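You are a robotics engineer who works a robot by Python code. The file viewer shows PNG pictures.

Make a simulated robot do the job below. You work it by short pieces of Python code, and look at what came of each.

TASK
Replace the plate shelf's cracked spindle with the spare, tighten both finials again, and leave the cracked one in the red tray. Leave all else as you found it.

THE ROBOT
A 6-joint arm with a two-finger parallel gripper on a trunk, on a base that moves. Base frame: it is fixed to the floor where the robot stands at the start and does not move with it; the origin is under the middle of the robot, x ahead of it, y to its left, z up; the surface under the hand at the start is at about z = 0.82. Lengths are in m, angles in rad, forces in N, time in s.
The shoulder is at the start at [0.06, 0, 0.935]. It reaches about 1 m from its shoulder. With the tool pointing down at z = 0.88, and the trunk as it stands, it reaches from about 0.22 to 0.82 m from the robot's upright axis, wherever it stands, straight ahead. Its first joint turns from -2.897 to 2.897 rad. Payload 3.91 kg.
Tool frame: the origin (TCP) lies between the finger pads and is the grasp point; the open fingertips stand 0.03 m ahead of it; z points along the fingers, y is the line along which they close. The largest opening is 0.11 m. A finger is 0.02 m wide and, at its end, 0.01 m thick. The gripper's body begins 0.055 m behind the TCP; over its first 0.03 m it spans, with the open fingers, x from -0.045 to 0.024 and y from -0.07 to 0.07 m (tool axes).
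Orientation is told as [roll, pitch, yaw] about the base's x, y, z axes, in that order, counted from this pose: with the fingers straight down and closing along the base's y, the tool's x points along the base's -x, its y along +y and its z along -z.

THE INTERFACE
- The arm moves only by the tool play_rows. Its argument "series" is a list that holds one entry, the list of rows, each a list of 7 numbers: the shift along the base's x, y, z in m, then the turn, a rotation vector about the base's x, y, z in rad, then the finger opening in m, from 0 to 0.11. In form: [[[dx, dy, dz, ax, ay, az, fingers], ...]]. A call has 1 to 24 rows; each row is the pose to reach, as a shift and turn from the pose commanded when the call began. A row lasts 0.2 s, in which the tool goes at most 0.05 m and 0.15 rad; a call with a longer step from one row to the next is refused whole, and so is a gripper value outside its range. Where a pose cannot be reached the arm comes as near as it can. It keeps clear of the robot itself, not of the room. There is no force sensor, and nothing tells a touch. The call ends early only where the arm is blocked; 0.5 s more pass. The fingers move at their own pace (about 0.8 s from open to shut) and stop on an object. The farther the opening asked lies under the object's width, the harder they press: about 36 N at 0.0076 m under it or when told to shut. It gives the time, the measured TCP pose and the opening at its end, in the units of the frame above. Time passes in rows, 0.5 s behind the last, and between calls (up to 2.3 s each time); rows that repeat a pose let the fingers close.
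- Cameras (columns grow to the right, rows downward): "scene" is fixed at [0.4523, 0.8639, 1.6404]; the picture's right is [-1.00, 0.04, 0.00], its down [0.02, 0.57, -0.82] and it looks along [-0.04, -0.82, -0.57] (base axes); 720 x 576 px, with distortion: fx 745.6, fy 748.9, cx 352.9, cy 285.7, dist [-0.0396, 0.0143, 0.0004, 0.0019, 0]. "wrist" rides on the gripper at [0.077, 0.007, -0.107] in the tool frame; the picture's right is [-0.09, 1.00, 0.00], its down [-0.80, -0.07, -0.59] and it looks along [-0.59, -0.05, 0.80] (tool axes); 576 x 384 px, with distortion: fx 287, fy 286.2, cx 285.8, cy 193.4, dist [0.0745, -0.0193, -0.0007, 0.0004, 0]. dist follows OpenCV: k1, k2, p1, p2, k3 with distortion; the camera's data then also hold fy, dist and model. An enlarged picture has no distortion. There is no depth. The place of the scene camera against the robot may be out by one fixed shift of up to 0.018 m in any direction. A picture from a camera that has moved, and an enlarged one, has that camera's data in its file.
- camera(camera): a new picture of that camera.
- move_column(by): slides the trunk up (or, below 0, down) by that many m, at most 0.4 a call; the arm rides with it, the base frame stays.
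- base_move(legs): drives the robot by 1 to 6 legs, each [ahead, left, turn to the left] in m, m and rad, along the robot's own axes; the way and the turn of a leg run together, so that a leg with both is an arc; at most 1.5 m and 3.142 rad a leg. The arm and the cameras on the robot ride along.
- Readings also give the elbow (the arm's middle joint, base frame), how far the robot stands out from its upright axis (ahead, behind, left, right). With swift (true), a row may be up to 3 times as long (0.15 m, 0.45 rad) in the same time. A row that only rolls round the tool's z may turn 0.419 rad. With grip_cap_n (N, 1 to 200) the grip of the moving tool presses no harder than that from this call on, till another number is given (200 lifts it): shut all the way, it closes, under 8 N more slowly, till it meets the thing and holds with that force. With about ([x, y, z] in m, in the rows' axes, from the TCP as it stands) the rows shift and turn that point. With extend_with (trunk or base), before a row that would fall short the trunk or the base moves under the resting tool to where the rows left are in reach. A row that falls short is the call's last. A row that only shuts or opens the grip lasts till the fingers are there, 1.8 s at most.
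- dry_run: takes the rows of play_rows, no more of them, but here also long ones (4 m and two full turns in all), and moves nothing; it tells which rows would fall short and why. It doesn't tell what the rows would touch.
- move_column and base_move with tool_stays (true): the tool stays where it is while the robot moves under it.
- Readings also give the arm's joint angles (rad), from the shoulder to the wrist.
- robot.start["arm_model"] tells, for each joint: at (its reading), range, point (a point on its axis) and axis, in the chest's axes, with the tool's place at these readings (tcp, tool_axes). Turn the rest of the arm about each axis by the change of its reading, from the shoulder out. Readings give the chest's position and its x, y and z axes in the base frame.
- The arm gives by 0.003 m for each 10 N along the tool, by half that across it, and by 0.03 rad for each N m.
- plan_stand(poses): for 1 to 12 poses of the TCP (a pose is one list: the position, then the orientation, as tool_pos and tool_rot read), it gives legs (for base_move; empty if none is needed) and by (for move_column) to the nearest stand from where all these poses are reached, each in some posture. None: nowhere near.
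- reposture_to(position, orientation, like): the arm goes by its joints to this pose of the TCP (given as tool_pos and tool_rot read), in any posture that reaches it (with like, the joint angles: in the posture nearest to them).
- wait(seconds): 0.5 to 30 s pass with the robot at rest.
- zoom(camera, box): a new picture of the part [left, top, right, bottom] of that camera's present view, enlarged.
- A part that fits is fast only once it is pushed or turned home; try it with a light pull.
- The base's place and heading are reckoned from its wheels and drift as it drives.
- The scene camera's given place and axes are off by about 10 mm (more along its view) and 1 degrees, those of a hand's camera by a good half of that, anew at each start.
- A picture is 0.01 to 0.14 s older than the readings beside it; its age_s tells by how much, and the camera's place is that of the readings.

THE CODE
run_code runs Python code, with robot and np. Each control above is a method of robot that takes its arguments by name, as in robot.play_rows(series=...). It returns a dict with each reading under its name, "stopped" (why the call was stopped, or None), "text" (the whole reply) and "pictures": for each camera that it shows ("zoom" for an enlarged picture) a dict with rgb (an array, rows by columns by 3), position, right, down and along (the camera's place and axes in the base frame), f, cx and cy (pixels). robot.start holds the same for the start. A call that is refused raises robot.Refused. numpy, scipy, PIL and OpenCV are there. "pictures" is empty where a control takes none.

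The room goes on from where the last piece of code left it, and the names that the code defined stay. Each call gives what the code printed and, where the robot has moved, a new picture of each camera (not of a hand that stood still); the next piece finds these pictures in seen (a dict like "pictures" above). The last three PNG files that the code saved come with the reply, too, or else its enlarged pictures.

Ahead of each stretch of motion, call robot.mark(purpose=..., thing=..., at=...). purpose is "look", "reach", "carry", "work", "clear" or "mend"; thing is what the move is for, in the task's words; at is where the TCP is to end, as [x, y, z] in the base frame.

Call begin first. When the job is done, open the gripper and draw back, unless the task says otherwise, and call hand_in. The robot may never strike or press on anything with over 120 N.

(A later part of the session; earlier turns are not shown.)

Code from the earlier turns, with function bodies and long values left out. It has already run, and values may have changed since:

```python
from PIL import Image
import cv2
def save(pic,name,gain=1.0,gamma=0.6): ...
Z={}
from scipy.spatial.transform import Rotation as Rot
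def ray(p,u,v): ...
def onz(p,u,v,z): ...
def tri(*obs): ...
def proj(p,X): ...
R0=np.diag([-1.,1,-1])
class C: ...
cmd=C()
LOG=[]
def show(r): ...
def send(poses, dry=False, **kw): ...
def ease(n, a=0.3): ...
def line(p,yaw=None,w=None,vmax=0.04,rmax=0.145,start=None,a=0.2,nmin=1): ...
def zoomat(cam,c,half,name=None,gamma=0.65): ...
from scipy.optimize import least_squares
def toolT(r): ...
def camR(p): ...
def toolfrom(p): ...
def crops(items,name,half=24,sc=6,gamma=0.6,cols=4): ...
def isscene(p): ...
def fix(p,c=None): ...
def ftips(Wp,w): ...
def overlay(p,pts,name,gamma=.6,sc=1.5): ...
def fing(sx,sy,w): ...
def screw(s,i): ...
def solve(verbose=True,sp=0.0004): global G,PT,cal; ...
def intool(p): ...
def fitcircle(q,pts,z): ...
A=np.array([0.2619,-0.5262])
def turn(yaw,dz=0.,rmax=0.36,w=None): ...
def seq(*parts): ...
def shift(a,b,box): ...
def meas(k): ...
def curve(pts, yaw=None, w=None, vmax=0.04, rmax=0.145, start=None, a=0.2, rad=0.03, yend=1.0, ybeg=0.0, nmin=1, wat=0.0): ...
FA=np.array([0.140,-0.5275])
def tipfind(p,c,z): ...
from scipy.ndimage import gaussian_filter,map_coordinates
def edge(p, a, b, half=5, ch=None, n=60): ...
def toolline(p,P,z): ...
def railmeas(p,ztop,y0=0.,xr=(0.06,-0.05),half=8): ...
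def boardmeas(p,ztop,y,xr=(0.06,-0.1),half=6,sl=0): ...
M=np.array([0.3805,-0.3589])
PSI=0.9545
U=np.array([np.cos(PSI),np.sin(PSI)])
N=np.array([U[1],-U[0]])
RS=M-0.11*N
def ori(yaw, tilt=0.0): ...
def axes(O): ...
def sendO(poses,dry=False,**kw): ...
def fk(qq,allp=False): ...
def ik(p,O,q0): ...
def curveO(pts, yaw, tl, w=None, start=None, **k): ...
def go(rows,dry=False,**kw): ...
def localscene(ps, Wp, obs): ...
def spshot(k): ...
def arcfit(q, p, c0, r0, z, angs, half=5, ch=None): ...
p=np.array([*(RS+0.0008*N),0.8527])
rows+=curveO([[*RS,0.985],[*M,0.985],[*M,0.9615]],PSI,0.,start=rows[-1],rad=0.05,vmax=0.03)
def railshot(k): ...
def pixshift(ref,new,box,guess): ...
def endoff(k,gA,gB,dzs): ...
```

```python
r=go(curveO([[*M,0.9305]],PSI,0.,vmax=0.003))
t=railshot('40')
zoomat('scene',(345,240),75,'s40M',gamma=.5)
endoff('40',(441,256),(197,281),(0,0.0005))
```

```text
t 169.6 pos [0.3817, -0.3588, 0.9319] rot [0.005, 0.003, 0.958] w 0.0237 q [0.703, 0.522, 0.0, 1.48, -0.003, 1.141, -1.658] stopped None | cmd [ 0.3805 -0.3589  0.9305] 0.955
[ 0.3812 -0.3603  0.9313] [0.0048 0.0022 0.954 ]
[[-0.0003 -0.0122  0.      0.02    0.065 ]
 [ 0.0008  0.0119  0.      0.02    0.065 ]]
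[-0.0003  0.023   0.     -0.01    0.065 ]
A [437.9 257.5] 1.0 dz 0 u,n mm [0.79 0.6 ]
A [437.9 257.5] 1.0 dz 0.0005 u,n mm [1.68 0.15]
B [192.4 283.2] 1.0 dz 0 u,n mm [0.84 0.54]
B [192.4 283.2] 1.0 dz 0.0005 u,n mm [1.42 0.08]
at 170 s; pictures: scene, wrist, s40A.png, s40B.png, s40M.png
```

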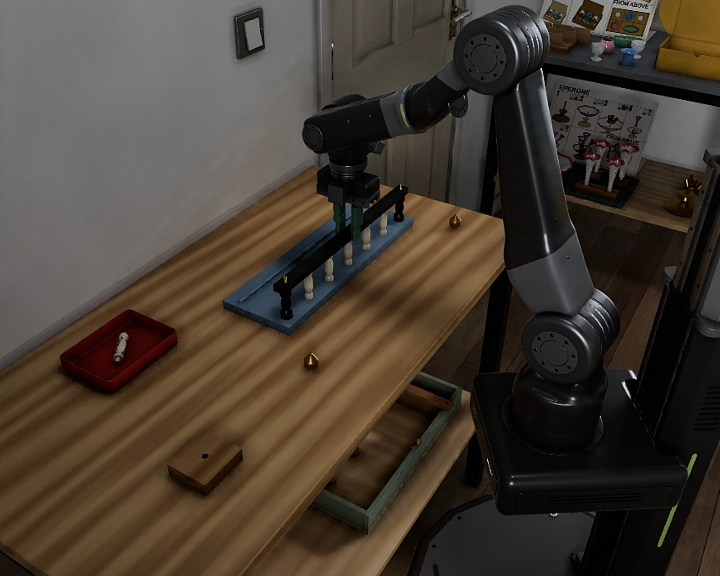

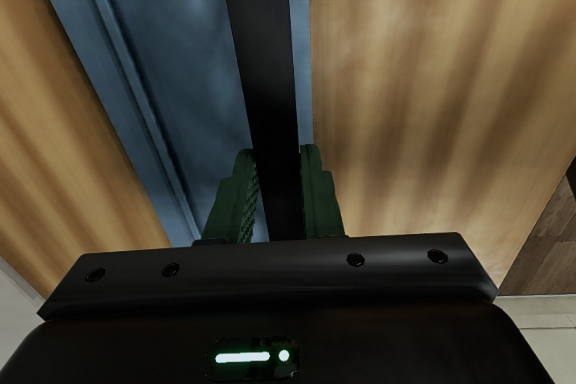

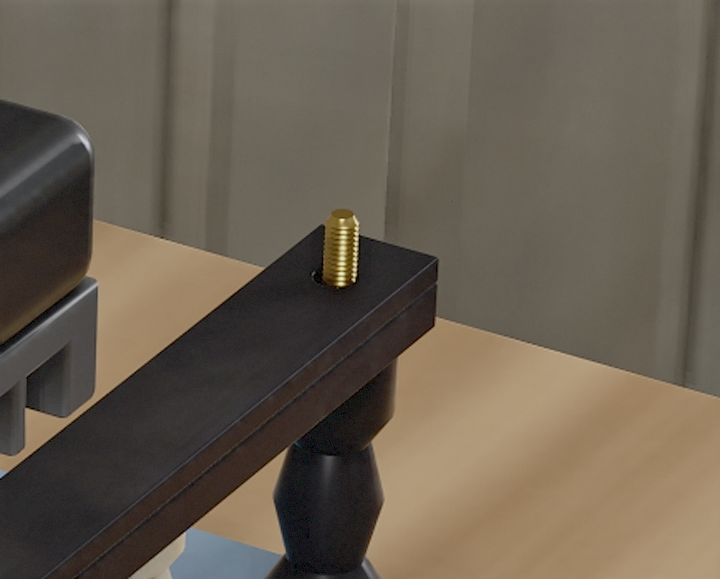

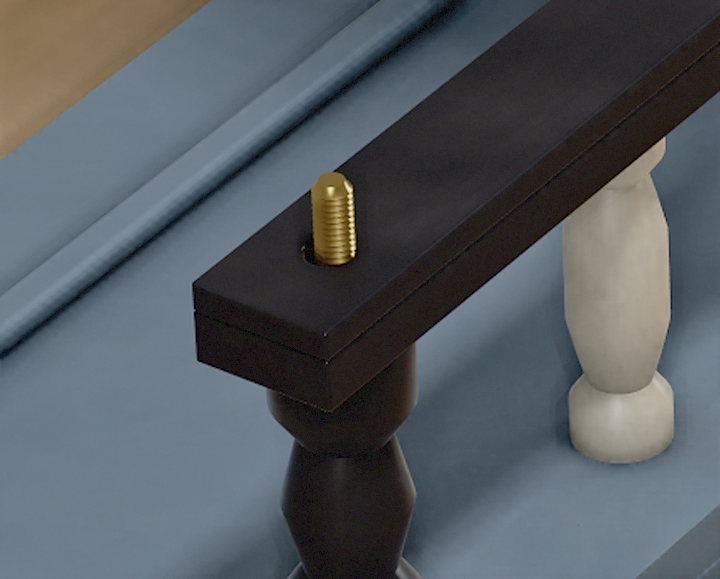

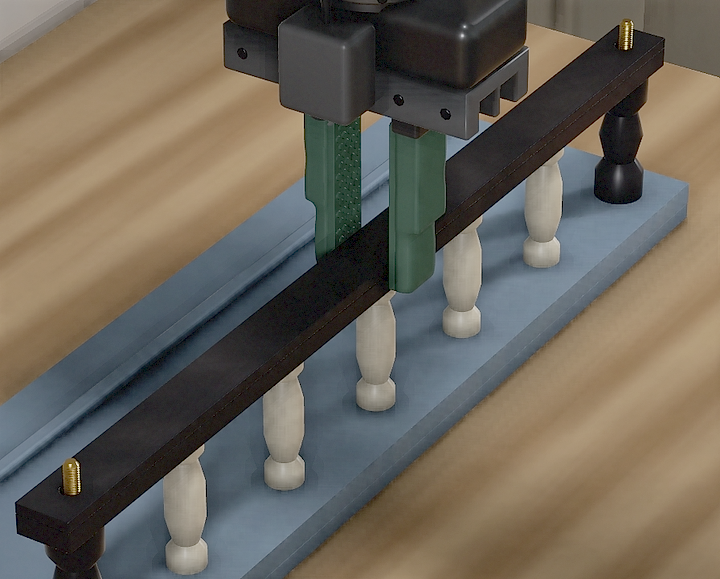

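```python
robot.mark(purpose='clear',thing='top rail',at=[*M,0.965])
p=cmd.p.copy()
rows=[(p+[0,0,0.001],PSI,0.,0.033),(p+[0,0,0.002],PSI,0.,0.044)]
rows+=curveO([[*M,0.962]],PSI,0.,start=rows[-1],vmax=0.02)
r=go(rows)
robot.mark(purpose='reach',thing='far finial',at=[*FA,0.8525])
r=go(curveO([[*M,0.99],[FA[0]+0.03,FA[1]+0.07,0.99],[*FA,0.95],[*FA,0.89]],1.571,0.,0.044,rad=0.05,yend=0.8))
W41=robot.camera(camera='wrist')['pictures']['wrist']
zoomat('wrist',(285,140),72,'w41',gamma=.6)
zoomat('scene',(455,205),40,'s41',gamma=.55)
t,R=toolfrom(W41);print(t,Rot.from_matrix(R@R0.T).as_euler('xyz'))
```

```text
t 170.8 pos [0.3794, -0.3599, 0.9601] rot [0.0, -0.002, 0.956] w 0.0435 q [0.709, 0.483, 0.0, 1.443, 0.003, 1.213, -1.667] stopped None | cmd [ 0.3805 -0.3589  0.962 ] 0.955
t 173.6 pos [0.1386, -0.5267, 0.8897] rot [0.001, 0.002, 1.569] w 0.0435 q [1.297, 0.672, 0.0, 1.37, -0.002, 1.098, -2.868] stopped None | cmd [ 0.14   -0.5275  0.89  ] 0.955
[ 0.139  -0.5284  0.8896] [-0.0003  0.0009  1.5705]
at 174 s; pictures: scene, wrist, w41.png, s41.png
```

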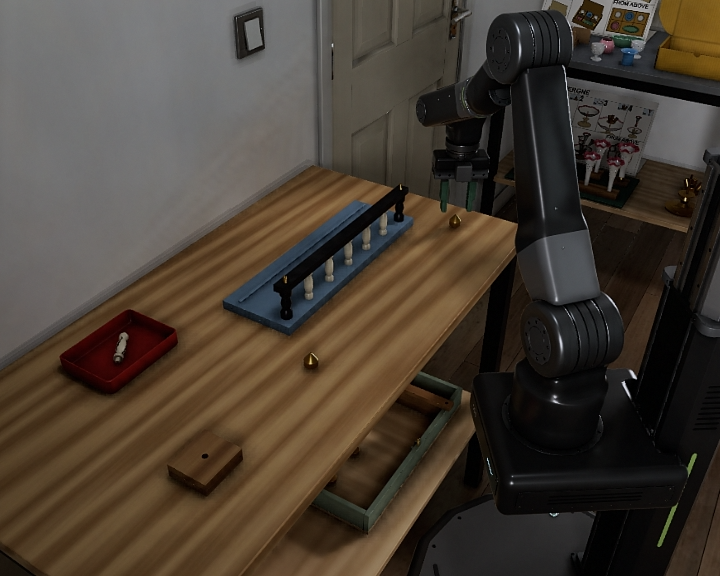

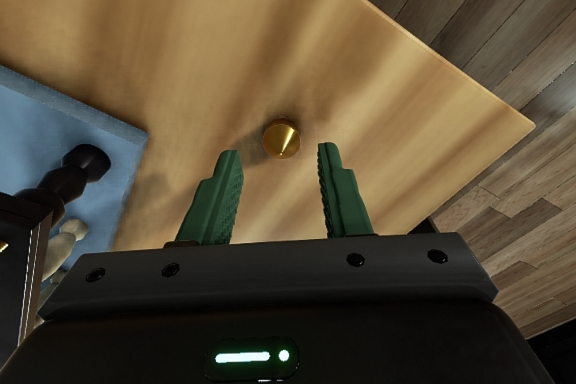

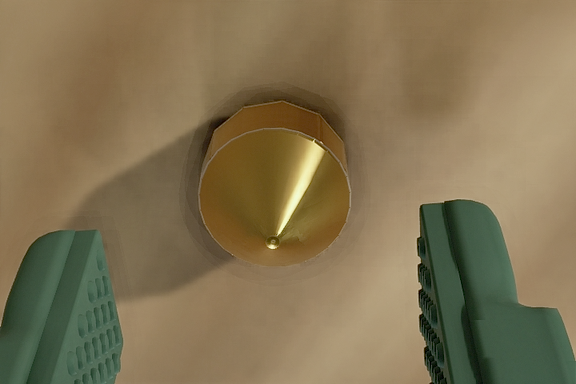

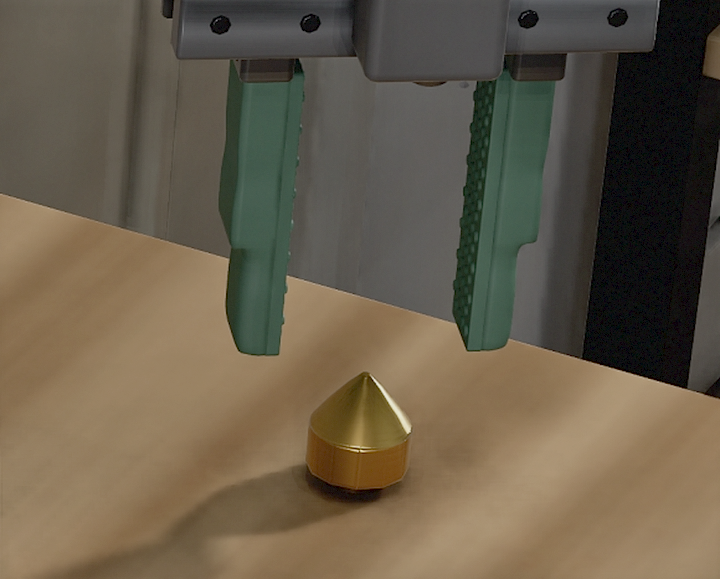

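```python
X=onz(intool(Z['w41']),273,242,0.0405);print(X)
d=axes(ori(1.571))@np.array([X[0],X[1],0]);print(d)
FAg=cmd.p[:2]+d[:2]
r=go(curveO([[*FAg,0.8527]],1.571,0.,0.036,vmax=0.02))
zoomat('wrist',(285,160),72,'w42',gamma=.6)
```

```text
[-0.0005  0.0009  0.0405]
[-0.0009  0.0005  0.    ]
t 174.6 pos [0.1393, -0.527, 0.8524] rot [0.001, 0.0, 1.569] w 0.0358 q [1.299, 0.723, 0.0, 1.405, -0.002, 1.014, -2.869] stopped None | cmd [ 0.1391 -0.527   0.8527] 1.571
at 175 s; pictures: scene, wrist, w42.png
```

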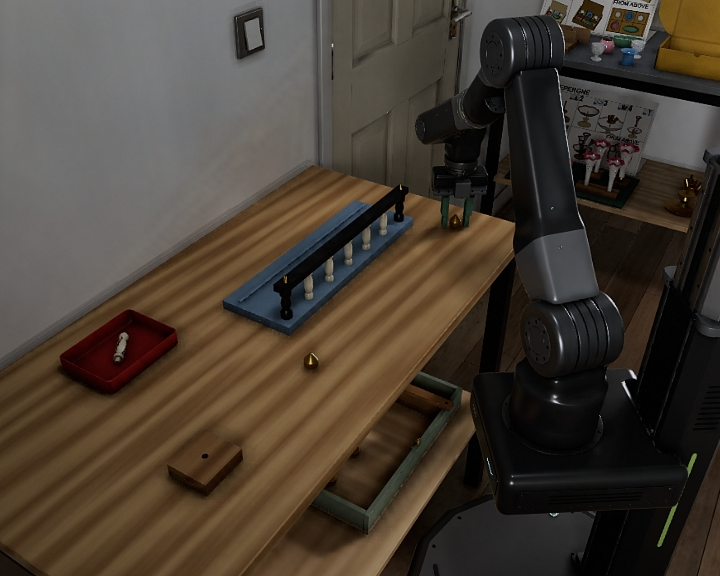

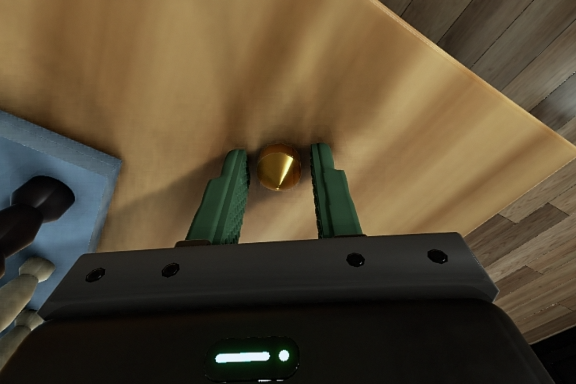

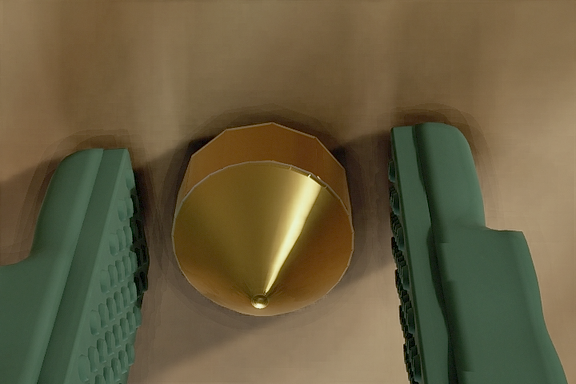

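```python
robot.mark(purpose='carry',thing='far finial',at=[*A,0.949])
p=cmd.p.copy()
rows=[(p,1.571,0.,0.0)]*2
rows+=curveO([[*FAg,1.0],[*A,1.0],[*A,0.982]],1.8,0.,start=rows[-1],rad=0.06,vmax=0.035,ybeg=0.3)
r=go(rows)
W43=robot.camera(camera='wrist')['pictures']['wrist']
zoomat('wrist',(285,140),72,'w43',gamma=.6)
zoomat('scene',(402,175),40,'s43',gamma=.5)
t,R=toolfrom(W43);print(t,Rot.from_matrix(R@R0.T).as_euler('xyz'))
print('stud',shift(Z['s12g'],Z['s43'],(320,355,370,430)),'finial',shift(Z['s12g'],Z['s43'],(300,140,420,300)),'wrist stud',shift(Z['w12a'],Z['w43'],(245,135,300,202)))
```

```text
t 177.8 pos [0.2624, -0.5267, 0.9806] rot [-0.001, -0.006, 1.795] w 0.0235 q [1.087, 0.642, 0.0, 1.134, 0.0, 1.368, -2.883] stopped None | cmd [ 0.2619 -0.5262  0.982 ] 1.571
[ 0.263  -0.5274  0.9812] [ 0.0019 -0.0038  1.7958]
stud [ 0.25 -0.8   0.98] finial [-2.19  7.04  0.97] wrist stud [-0.38  5.17  0.87]
at 178 s; pictures: scene, wrist, w43.png, s43.png
```

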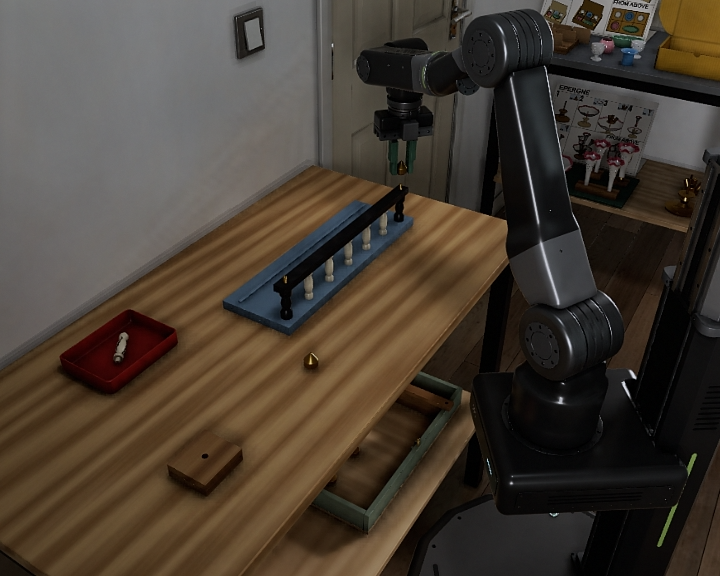

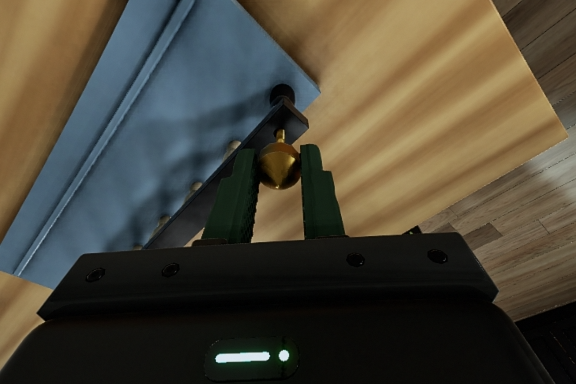

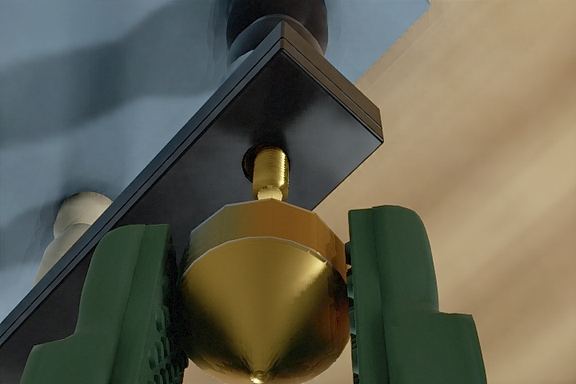

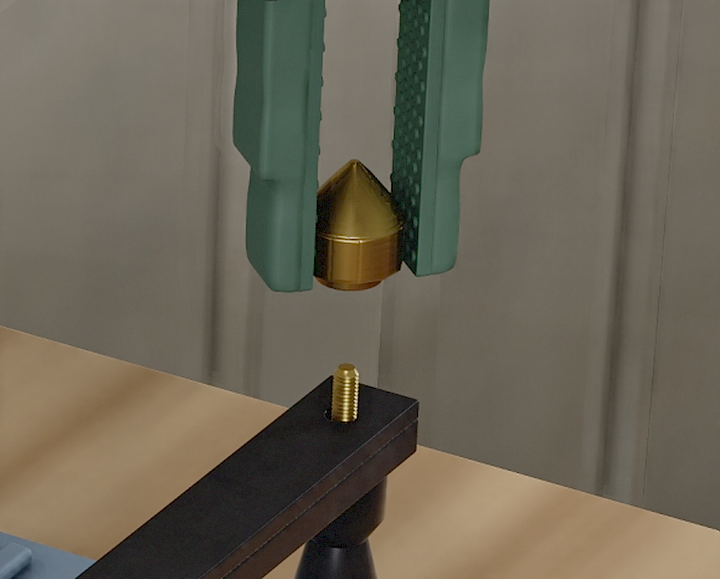

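```python
A2=A+np.array([-0.0002,0.0003])
robot.mark(purpose='work',thing='far finial',at=[*A2,0.945])
r=go(curveO([[*A2,0.962]],1.8,0.,vmax=0.012,a=0.1)+curveO([[*A2,0.9485]],1.8,0.,vmax=0.004,start=(np.array([*A2,0.962]),1.8,0.,0.),a=0.1))
zoomat('wrist',(285,160),72,'w44',gamma=.6)
zoomat('scene',(402,180),50,'s44');meas('s44')
```

```text
t 179.2 pos [0.261, -0.5264, 0.9487] rot [-0.001, -0.006, 1.795] w 0.0235 q [1.089, 0.667, 0.0, 1.187, 0.002, 1.292, -2.885] stopped None | cmd [ 0.2617 -0.5259  0.9485] 1.8
s44 shoulder [  3.3  -11.05   0.95] rail [2.34 0.2  0.99] post [3.1  1.24 1.  ] grip [  3.27 -14.01   0.98] rise mm 3.9942500000000005
at 179 s; pictures: scene, wrist, w44.png, s44.png
```

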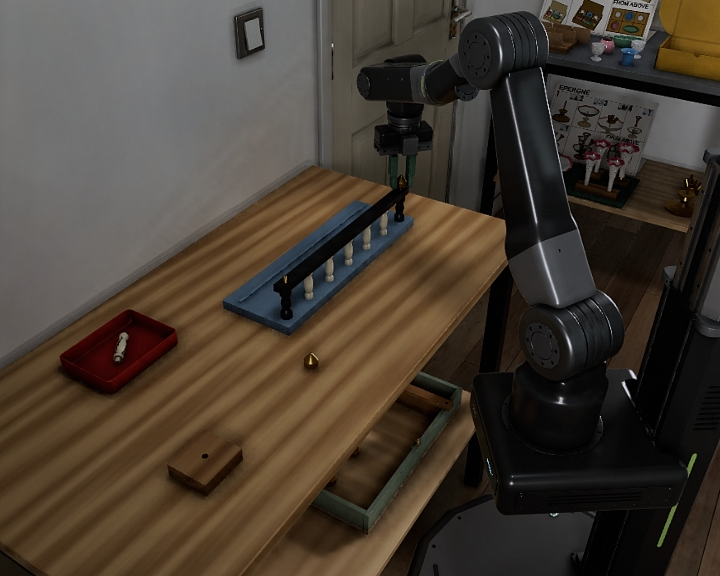

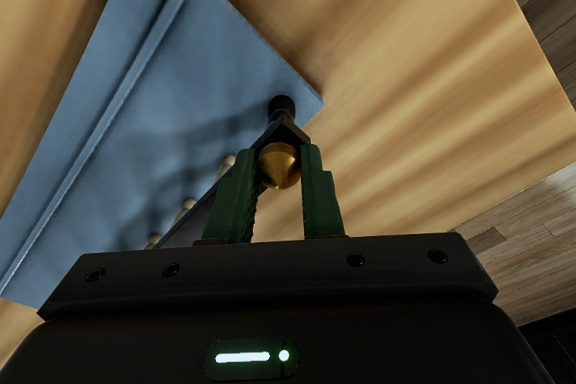

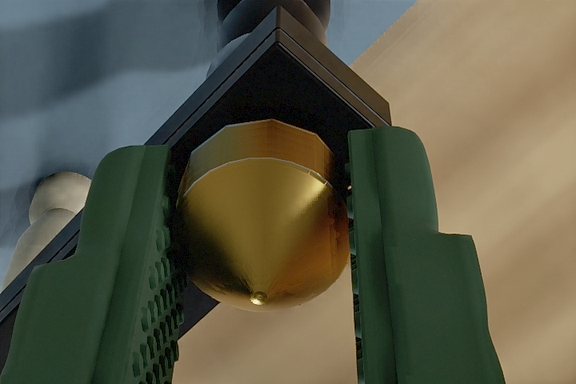

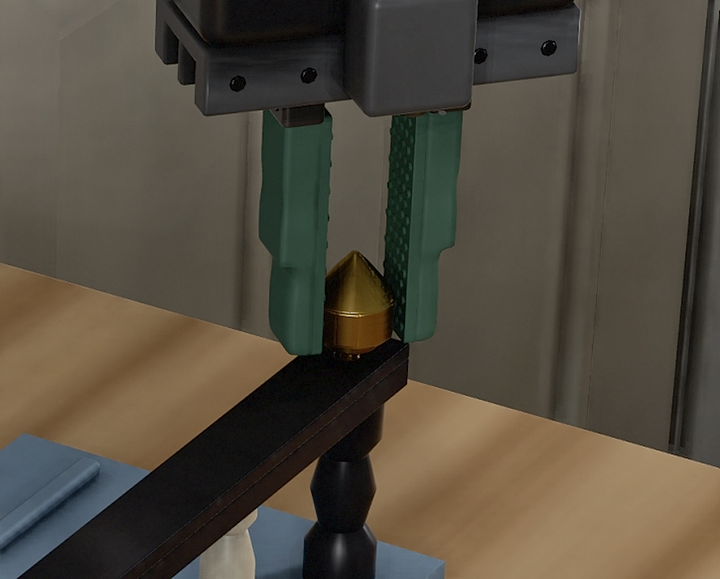

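```python
cmd.O=ori(cmd.yaw)
r=send(seq(dict(dz=-0.0007,rep=1),dict(yaw=-4.0,dz=-0.001,rmax=0.38,a=0.12)))
zoomat('wrist',(285,160),72,'w45',gamma=.6)
zoomat('scene',(402,180),50,'s45');meas('s45')
```

```text
t 183.4 pos [0.2618, -0.5257, 0.9483] rot [0.002, -0.002, 2.284] w 0.0234 q [1.089, 0.667, 0.0, 1.19, -0.002, 1.285, 2.911] stopped None | cmd [ 0.2617 -0.5259  0.9468] -4.0
s45 shoulder [ 7.94 -8.23  0.82] rail [2.37 0.23 0.99] post [3.1  1.21 1.  ] grip [13.21 15.88  0.42] rise mm 3.0680000000000005
at 183 s; pictures: scene, wrist, w45.png, s45.png
```

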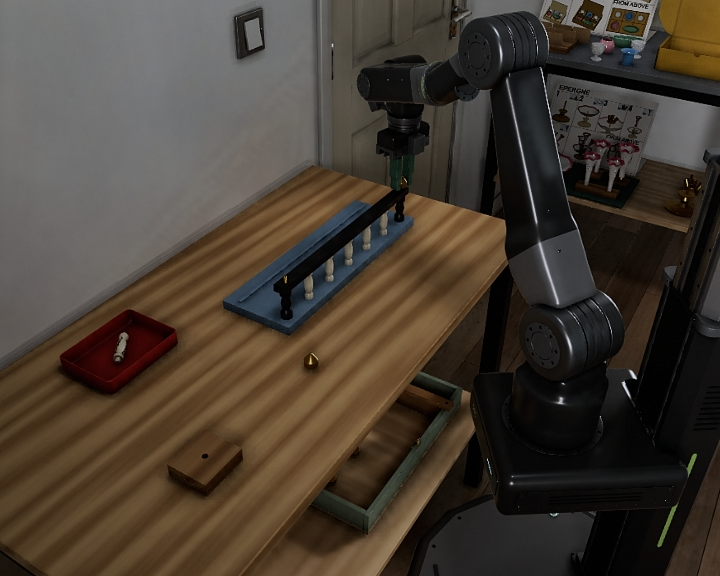

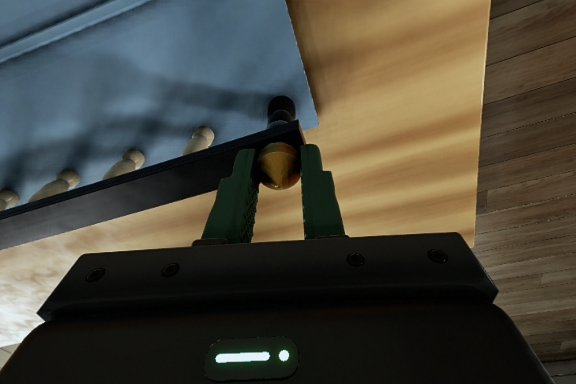

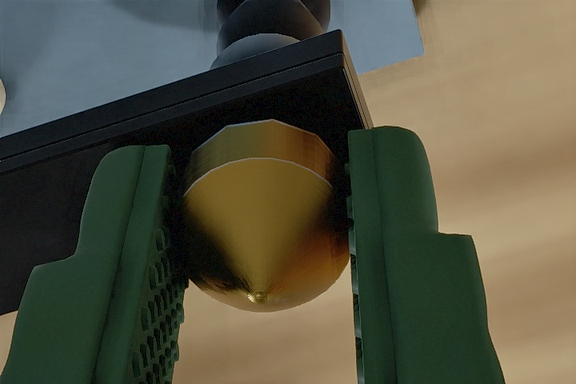

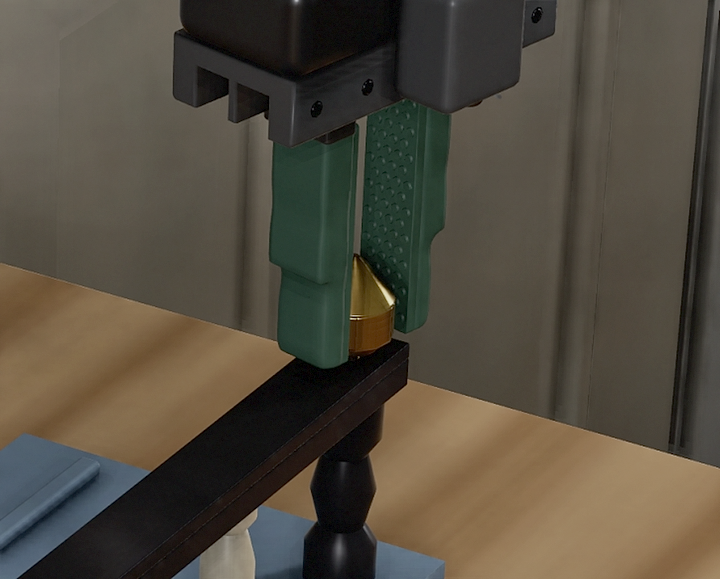

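```python
def riseA(k):
    zoomat('scene',(402,180),50,k)
    a=shift(Z['s6g'],Z[k],(335,312,375,337));a2=shift(Z['s6g'],Z[k],(338,250,368,280));b=shift(Z['s6g'],Z[k],(300,470,385,530))
    print(k,'shoulder',a,'tip',a2,'post',b,'rise mm',round(0.923+(b[1]-a[1])*.325,2),round(0.923+(b[1]-a2[1])*.325,2))
    return 0.923+(b[1]-a[1])*.325
A2=np.array([0.2615,-0.5258])
for i in range(1,4):
    zz=0.9487-0.00092*i
    r=send(seq(dict(p=[*A2,zz],w=0.038,rep=1),dict(yaw=1.8,rmax=0.40,a=0.12)))
    h=riseA('tmp')
    if r['stopped'] or h<1.05: break
    r=send(seq(dict(w=0.0,rep=2),dict(yaw=-4.0,dz=-0.0013,rmax=0.38,a=0.12)))
    if r['stopped']: break
zoomat('wrist',(285,160),72,'w46',gamma=.6)
zoomat('scene',(402,180),50,'s46');meas('s46')
```

```text
t 187.3 pos [0.2617, -0.5264, 0.946] rot [0.003, -0.008, 1.804] w 0.0376 q [1.086, 0.67, 0.0, 1.19, -0.002, 1.286, -2.889] stopped None | cmd [ 0.2615 -0.5258  0.9478] 1.8
tmp shoulder [ 3.18 -5.97  0.98] tip [ 3.36 -5.76  0.98] post [2.79 0.53 1.  ] rise mm 3.04 2.97
t 192.2 pos [0.2599, -0.525, 0.9475] rot [-0.001, 0.001, 2.278] w 0.0232 q [1.089, 0.667, 0.0, 1.196, 0.0, 1.278, 2.916] stopped None | cmd [ 0.2615 -0.5258  0.9465] -4.0
t 196.4 pos [0.261, -0.5258, 0.946] rot [0.0, -0.004, 1.804] w 0.0381 q [1.089, 0.67, 0.0, 1.19, 0.0, 1.286, -2.892] stopped None | cmd [ 0.2615 -0.5258  0.9469] 1.8
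tmp shoulder [ 2.64 -3.34  0.97] tip [ 2.67 -2.77  0.97] post [2.21 0.4  1.  ] rise mm 2.14 1.95
t 201.2 pos [0.2612, -0.5261, 0.9462] rot [0.003, 0.002, 2.281] w 0.0241 q [1.087, 0.667, 0.0, 1.197, -0.003, 1.274, 2.915] stopped None | cmd [ 0.2615 -0.5258  0.9456] -4.0
t 205.6 pos [0.2603, -0.5254, 0.9459] rot [-0.006, -0.004, 1.804] w 0.0381 q [1.091, 0.668, 0.0, 1.192, 0.005, 1.283, -2.897] stopped None | cmd [ 0.2615 -0.5258  0.9459] 1.8
tmp shoulder [ 1.16 -0.57  0.97] tip [ 1.94 -0.05  0.96] post [1.76 0.17 1.  ] rise mm 1.16 0.99
t 210.4 pos [0.2613, -0.5261, 0.9439] rot [0.004, -0.001, 2.281] w 0.0236 q [1.087, 0.67, 0.0, 1.197, -0.002, 1.274, 2.915] stopped None | cmd [ 0.2615 -0.5258  0.9446] -4.0
s46 shoulder [7.61 0.36 0.78] rail [ 2.59 -0.2   0.99] post [3.16 1.26 1.  ] grip [10.   25.    0.38] rise mm 0.29250000000000004
at 210 s; pictures: scene, wrist, tmp.png, w46.png, s46.png
```

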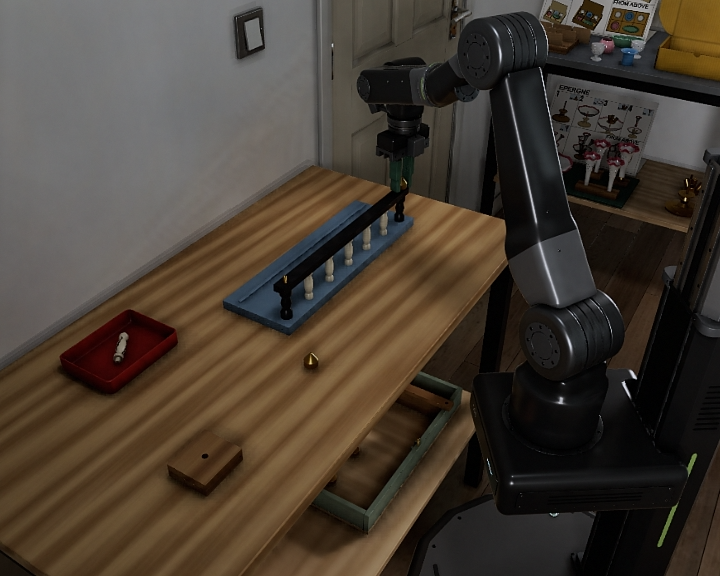

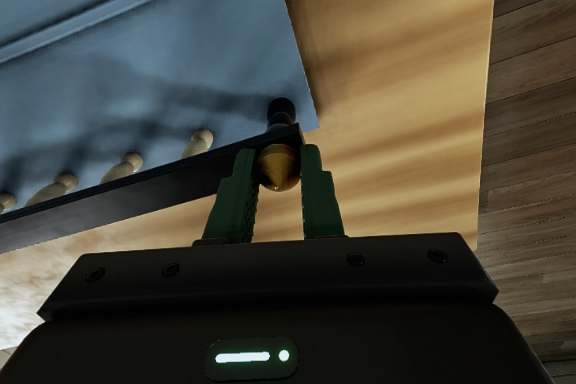

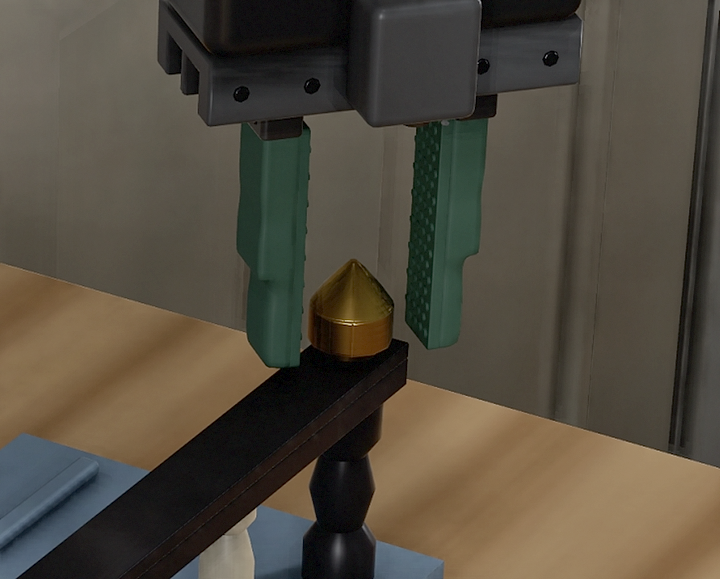

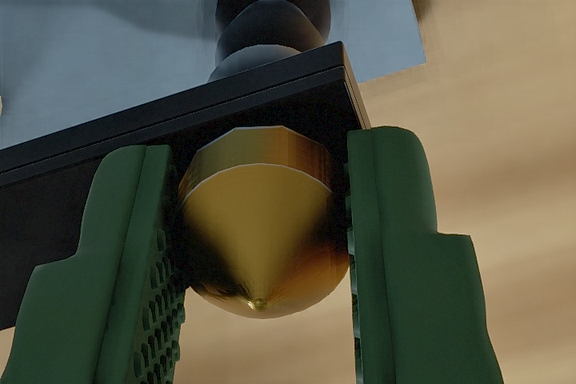

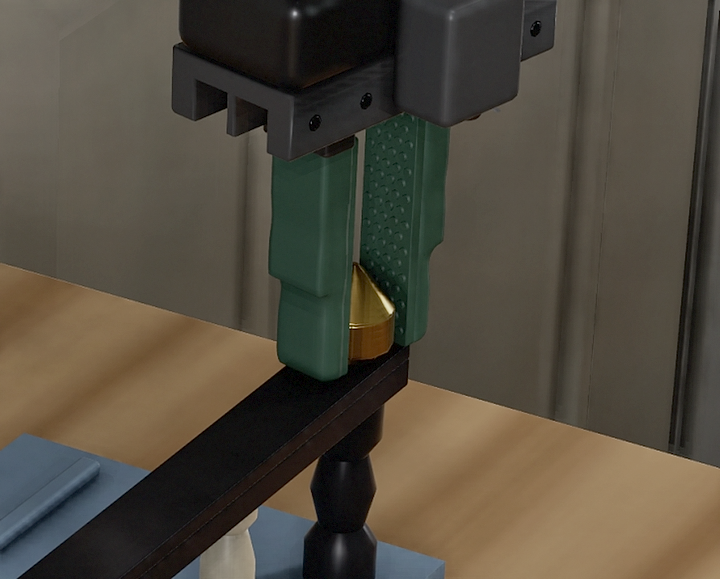

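```python
r=send(seq(dict(p=[*A2,0.945],w=0.038,rep=1),dict(yaw=-0.86,rmax=0.40,a=0.12)))
h=riseA('tmp')
zoomat('scene',(287,290),40,'refB')
r=send(seq(dict(w=0.0,rep=3),dict(yaw=-1.96,dz=-0.0003,rmax=0.3,a=0.2)),grip_cap_n=22)
def probe(k,ref='refB',cam=(287,290),box=(250,330,450,500)):
    zoomat('wrist',(280,162),36,k,gamma=.5)
    zoomat('scene',cam,40,'tmp2')
    t,R=toolfrom(Z[k]);y=Rot.from_matrix(R@R0.T).as_euler('xyz')[2];y2=LOG[-1]['tool_rot'][2]
    wr=lambda a:(a+np.pi)%(2*np.pi)-np.pi
    sh=shift(Z[ref],Z['tmp2'],box)
    print(k,'cmd yaw',round(cmd.yaw,3),'lag',round(wr(y-cmd.yaw),4),round(wr(y2-cmd.yaw),4),'width',LOG[-1]['width'],'shelf',sh)
    return wr(y-cmd.yaw),wr(y2-cmd.yaw),sh
probe('tA0')
save(Z['tA0'],'tA0.png',gamma=.5)
```

```text
t 213.2 pos [0.2611, -0.5272, 0.9452] rot [0.001, 0.004, -0.855] w 0.0386 q [1.089, 0.672, 0.0, 1.19, 0.0, 1.281, -0.232] stopped None | cmd [ 0.2615 -0.5258  0.945 ] -0.86
tmp shoulder [3.83 2.67 0.94] tip [-17.37   3.53   0.44] post [2.83 0.56 1.  ] rise mm 0.24 -0.04
t 216.1 pos [0.2617, -0.527, 0.9442] rot [-0.001, -0.005, -1.96] w 0.0237 q [1.087, 0.67, 0.0, 1.197, -0.003, 1.272, 0.876] stopped None | cmd [ 0.2615 -0.5258  0.9447] -1.96
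tA0 cmd yaw -1.96 lag -0.0021 0.0 width 0.0237 shelf [ 0.36 -0.3   1.  ]
at 216 s; pictures: scene, wrist, refB.png, tmp2.png, tA0.png
```

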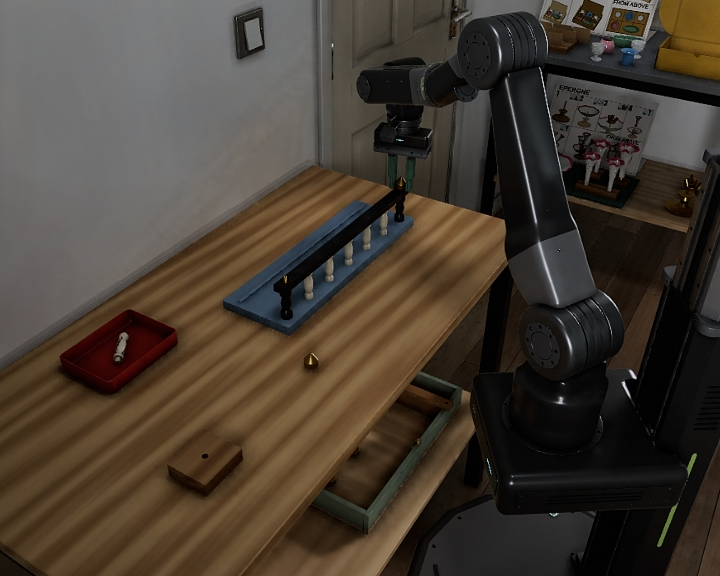

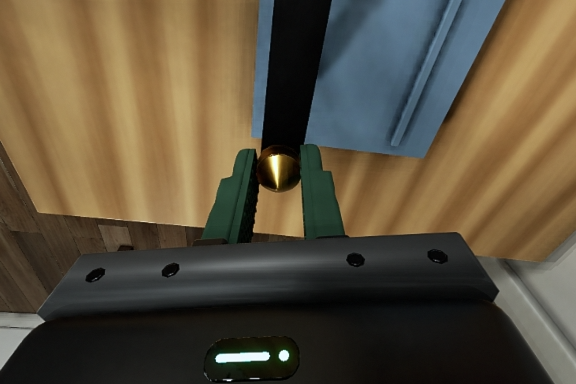

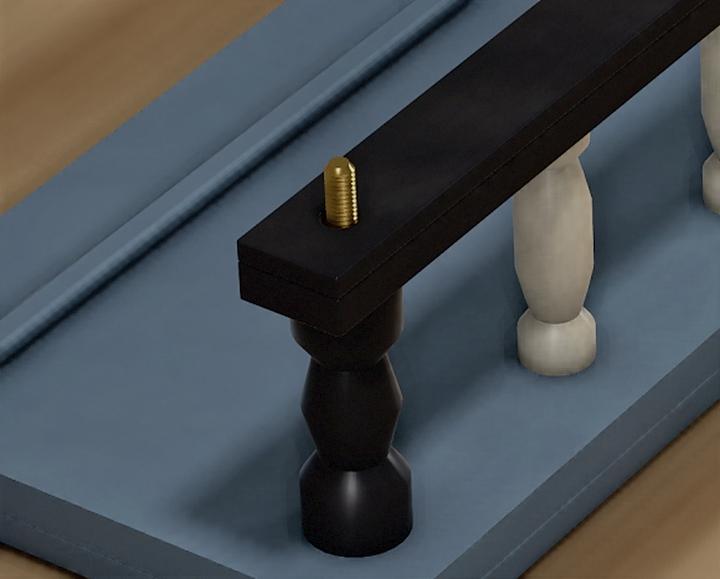

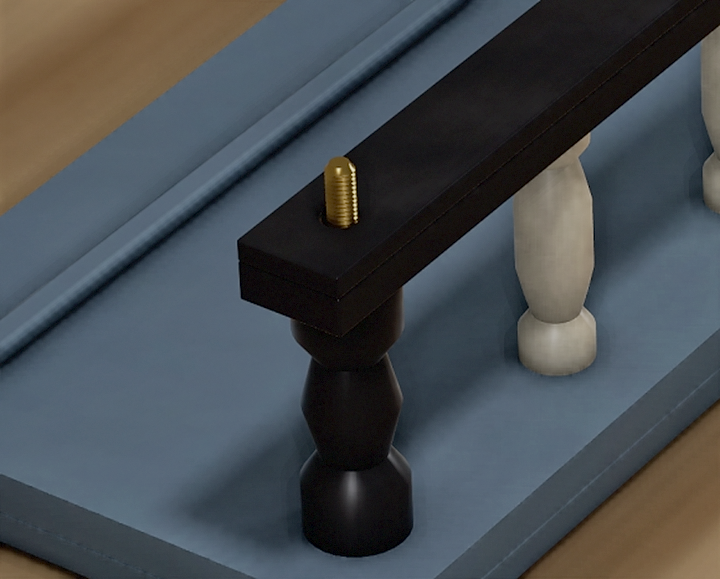

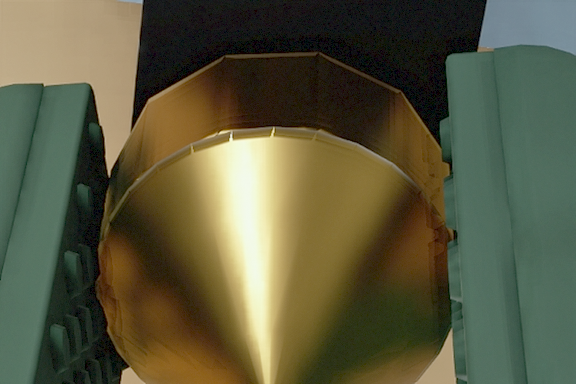

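```python
def polyphase(p):
    # phase of the 12-sided collar's lower outline, in the tool frame
    q=intool(p);im=p['rgb'].astype(float);g=gaussian_filter(np.sqrt(np.clip(im[...,0]-0.8*im[...,2],0,None)),1.0)
    c=np.array([0.0,0.0]);z=0.0295;an=np.linspace(-0.85,0.85,70);pts=[]
    pc=proj(q,[*c,z])
    for a in an:
        e=proj(q,[0.0122*np.cos(a),0.0122*np.sin(a),z]);nn=(e-pc)/np.linalg.norm(e-pc);s=np.arange(-22,22,.5)
        xy=e+s[:,None]*nn;v=map_coordinates(g,[xy[:,1],xy[:,0]],order=1,mode='nearest');dv=-np.gradient(v);i=dv.argmax();w=np.clip(dv-.5*dv[i],0,None)*(np.abs(s-s[i])<2.6)
        pts.append(e+nn*(w@s)/w.sum())
    P=np.array([onz(q,u,v,z)[:2] for u,v in pts]);best=None
    def f(x):
        d=P-x[:2];a=np.arctan2(d[:,1],d[:,0]);rr=np.linalg.norm(d,axis=1)
        return (rr*np.cos((a-x[3]+np.pi/12)%(np.pi/6)-np.pi/12)-x[2])*1e3
    for ph in np.linspace(0,np.pi/6,8,endpoint=False):
        s=least_squares(f,[0,0,0.012,ph],loss='soft_l1',f_scale=0.03,x_scale=[.001,.001,.001,.1])
        if best is None or s.cost<best.cost: best=s
    return round(float((best.x[3]+np.pi/12)%(np.pi/6)-np.pi/12),3),round(float(np.median(np.abs(best.fun))),3)
ph0=polyphase(Z['tA0']);print(ph0)
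ks=['tA0']
for i in range(1,8):
    r=send(seq(dict(yaw=cmd.yaw-0.2,rmax=0.13,a=0.2)))
    k='tA%d'%i;l1,l2,sh=probe(k);ph=polyphase(Z[k]);print('phase',ph);ks.append(k)
    dph=(ph[0]-ph0[0]+np.pi/12)%(np.pi/6)-np.pi/12
    if abs(dph)>0.04 or np.hypot(*sh[:2])>3 or (l1+l2)/2>0.007: break
def tile(ks,name):
    T=[cv2.resize((np.clip(Z[k]['rgb']/255.,0,1)**.5*255).astype(np.uint8)[:200],None,fx=.8,fy=.8) for k in ks]
    if len(T)%2: T.append(T[0]*0)
    Image.fromarray(np.vstack([np.hstack(T[i:i+2]) for i in range(0,len(T),2)])).save(name)
tile(ks,'c1.png')
```

```text
(0.05, 0.007)
t 216.8 pos [0.2617, -0.5271, 0.9441] rot [-0.002, -0.003, -2.162] w 0.0237 q [1.087, 0.67, 0.0, 1.197, -0.003, 1.272, 1.075] stopped None | cmd [ 0.2615 -0.5258  0.9447] -2.16
tA1 cmd yaw -2.16 lag -0.0024 -0.002 width 0.0237 shelf [ 0.36 -0.3   1.  ]
phase (0.05, 0.006)
t 217.5 pos [0.2617, -0.5271, 0.9441] rot [-0.002, -0.003, -2.36] w 0.0237 q [1.087, 0.67, 0.0, 1.196, -0.003, 1.274, 1.274] stopped None | cmd [ 0.2615 -0.5258  0.9447] -2.36
tA2 cmd yaw -2.36 lag 0.0008 0.0 width 0.0237 shelf [ 0.37 -0.31  1.  ]
phase (0.053, 0.011)
t 218.2 pos [0.2617, -0.5271, 0.9441] rot [-0.002, -0.002, -2.564] w 0.0237 q [1.087, 0.67, 0.0, 1.196, -0.003, 1.276, 1.475] stopped None | cmd [ 0.2615 -0.5258  0.9447] -2.56
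tA3 cmd yaw -2.56 lag -0.003 -0.004 width 0.0237 shelf [ 0.36 -0.3   1.  ]
phase (0.055, 0.021)
t 218.9 pos [0.2617, -0.5271, 0.944] rot [-0.003, -0.002, -2.758] w 0.0237 q [1.087, 0.672, 0.0, 1.194, -0.002, 1.278, 1.672] stopped None | cmd [ 0.2615 -0.5258  0.9447] -2.76
tA4 cmd yaw -2.76 lag 0.0021 0.002 width 0.0237 shelf [ 0.36 -0.3   1.  ]
phase (0.054, 0.022)
t 219.6 pos [0.2617, -0.5272, 0.944] rot [-0.003, -0.002, -2.956] w 0.0237 q [1.087, 0.672, 0.0, 1.194, -0.002, 1.278, 1.868] stopped None | cmd [ 0.2615 -0.5258  0.9447] -2.96
tA5 cmd yaw -2.96 lag 0.0052 0.004 width 0.0237 shelf [ 0.36 -0.29  1.  ]
phase (0.048, 0.026)
t 220.3 pos [0.262, -0.526, 0.9445] rot [-0.007, -0.005, 3.129] w 0.024 q [1.087, 0.674, 0.0, 1.19, 0.0, 1.281, 2.066] stopped None | cmd [ 0.2615 -0.5258  0.9447] -3.16
tA6 cmd yaw -3.16 lag 0.0056 0.0058 width 0.024 shelf [ 0.36 -0.3   1.  ]
phase (-0.214, 0.572)
at 220 s; pictures: scene, wrist, tA6.png, tmp2.png, c1.png
```

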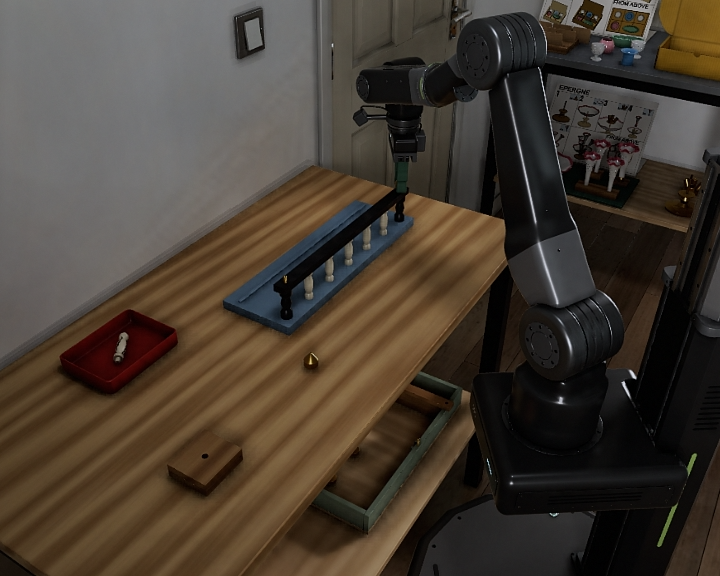

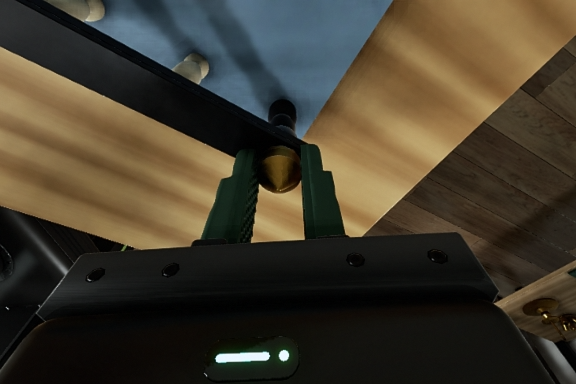

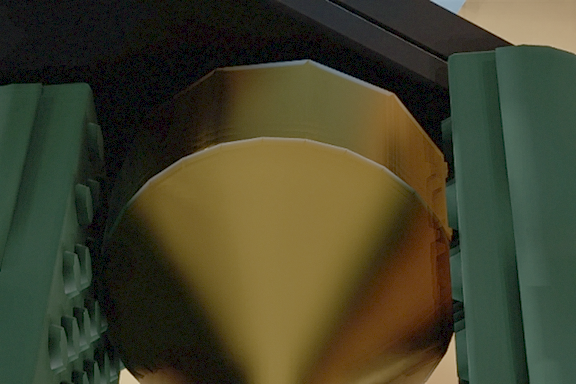

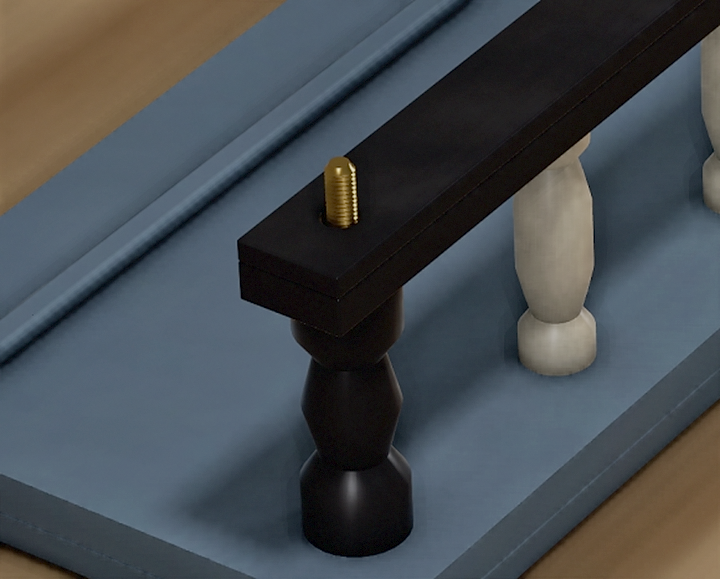

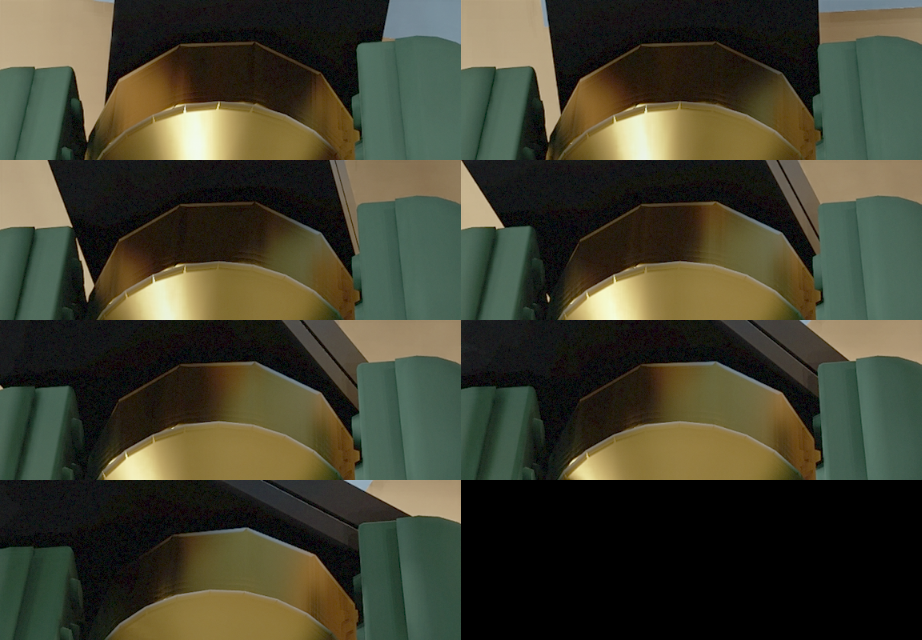

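```python
r=send(seq(dict(w=0.0,rep=1),dict(yaw=cmd.yaw-0.15,rmax=0.08,a=0.2)),grip_cap_n=200)
probe('tA7');print(polyphase(Z['tA7']))
tile(['tA5','tA6','tA7'],'c1.png')
```

```text
t 221.3 pos [0.2615, -0.526, 0.9445] rot [-0.003, -0.004, 2.986] w 0.0237 q [1.087, 0.672, 0.0, 1.194, -0.002, 1.278, 2.21] stopped None | cmd [ 0.2615 -0.5258  0.9447] -3.31
tA7 cmd yaw -3.31 lag 0.0131 0.0128 width 0.0237 shelf [ 0.32 -0.27  1.  ]
(-0.123, 0.058)
at 221 s; pictures: scene, wrist, tA7.png, tmp2.png, c1.png
```

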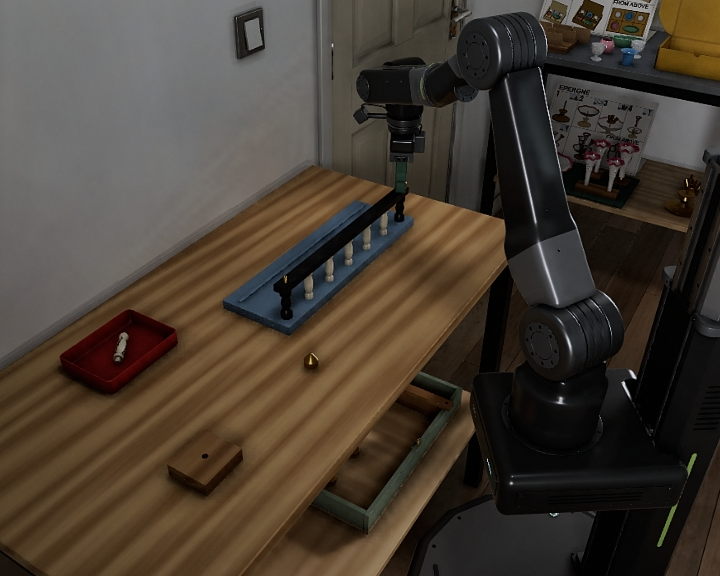

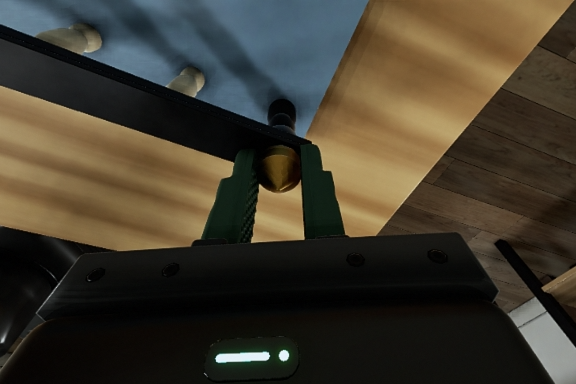

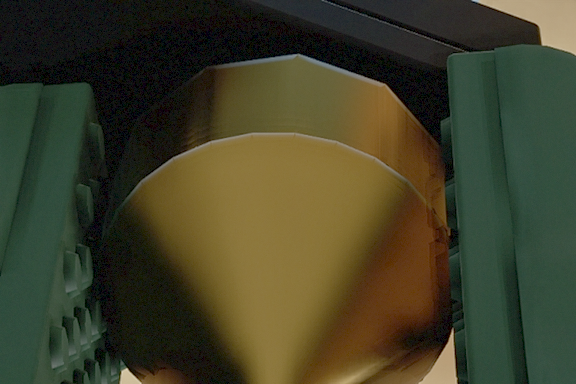

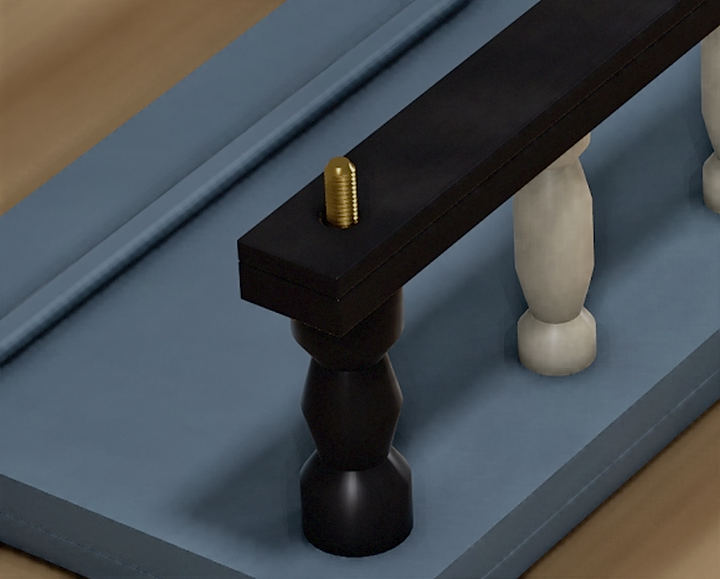

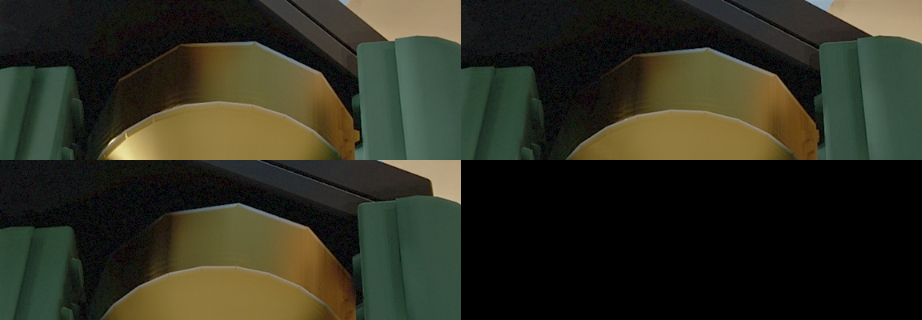

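```python
r=send(seq(dict(yaw=cmd.yaw-0.10,rmax=0.07,a=0.2)))
probe('tA8');print(polyphase(Z['tA8']))
tile(['tA5','tA6','tA7','tA8'],'c1.png')
```

```text
t 222.0 pos [0.2607, -0.5265, 0.9439] rot [-0.001, -0.003, 2.882] w 0.0238 q [1.087, 0.67, 0.0, 1.196, -0.002, 1.278, 2.314] stopped None | cmd [ 0.2615 -0.5258  0.9447] -3.41
tA8 cmd yaw -3.41 lag 0.0082 0.0088 width 0.0238 shelf [-0.07  0.13  1.  ]
(-0.153, 0.054)
at 222 s; pictures: scene, wrist, tA8.png, tmp2.png, c1.png
```

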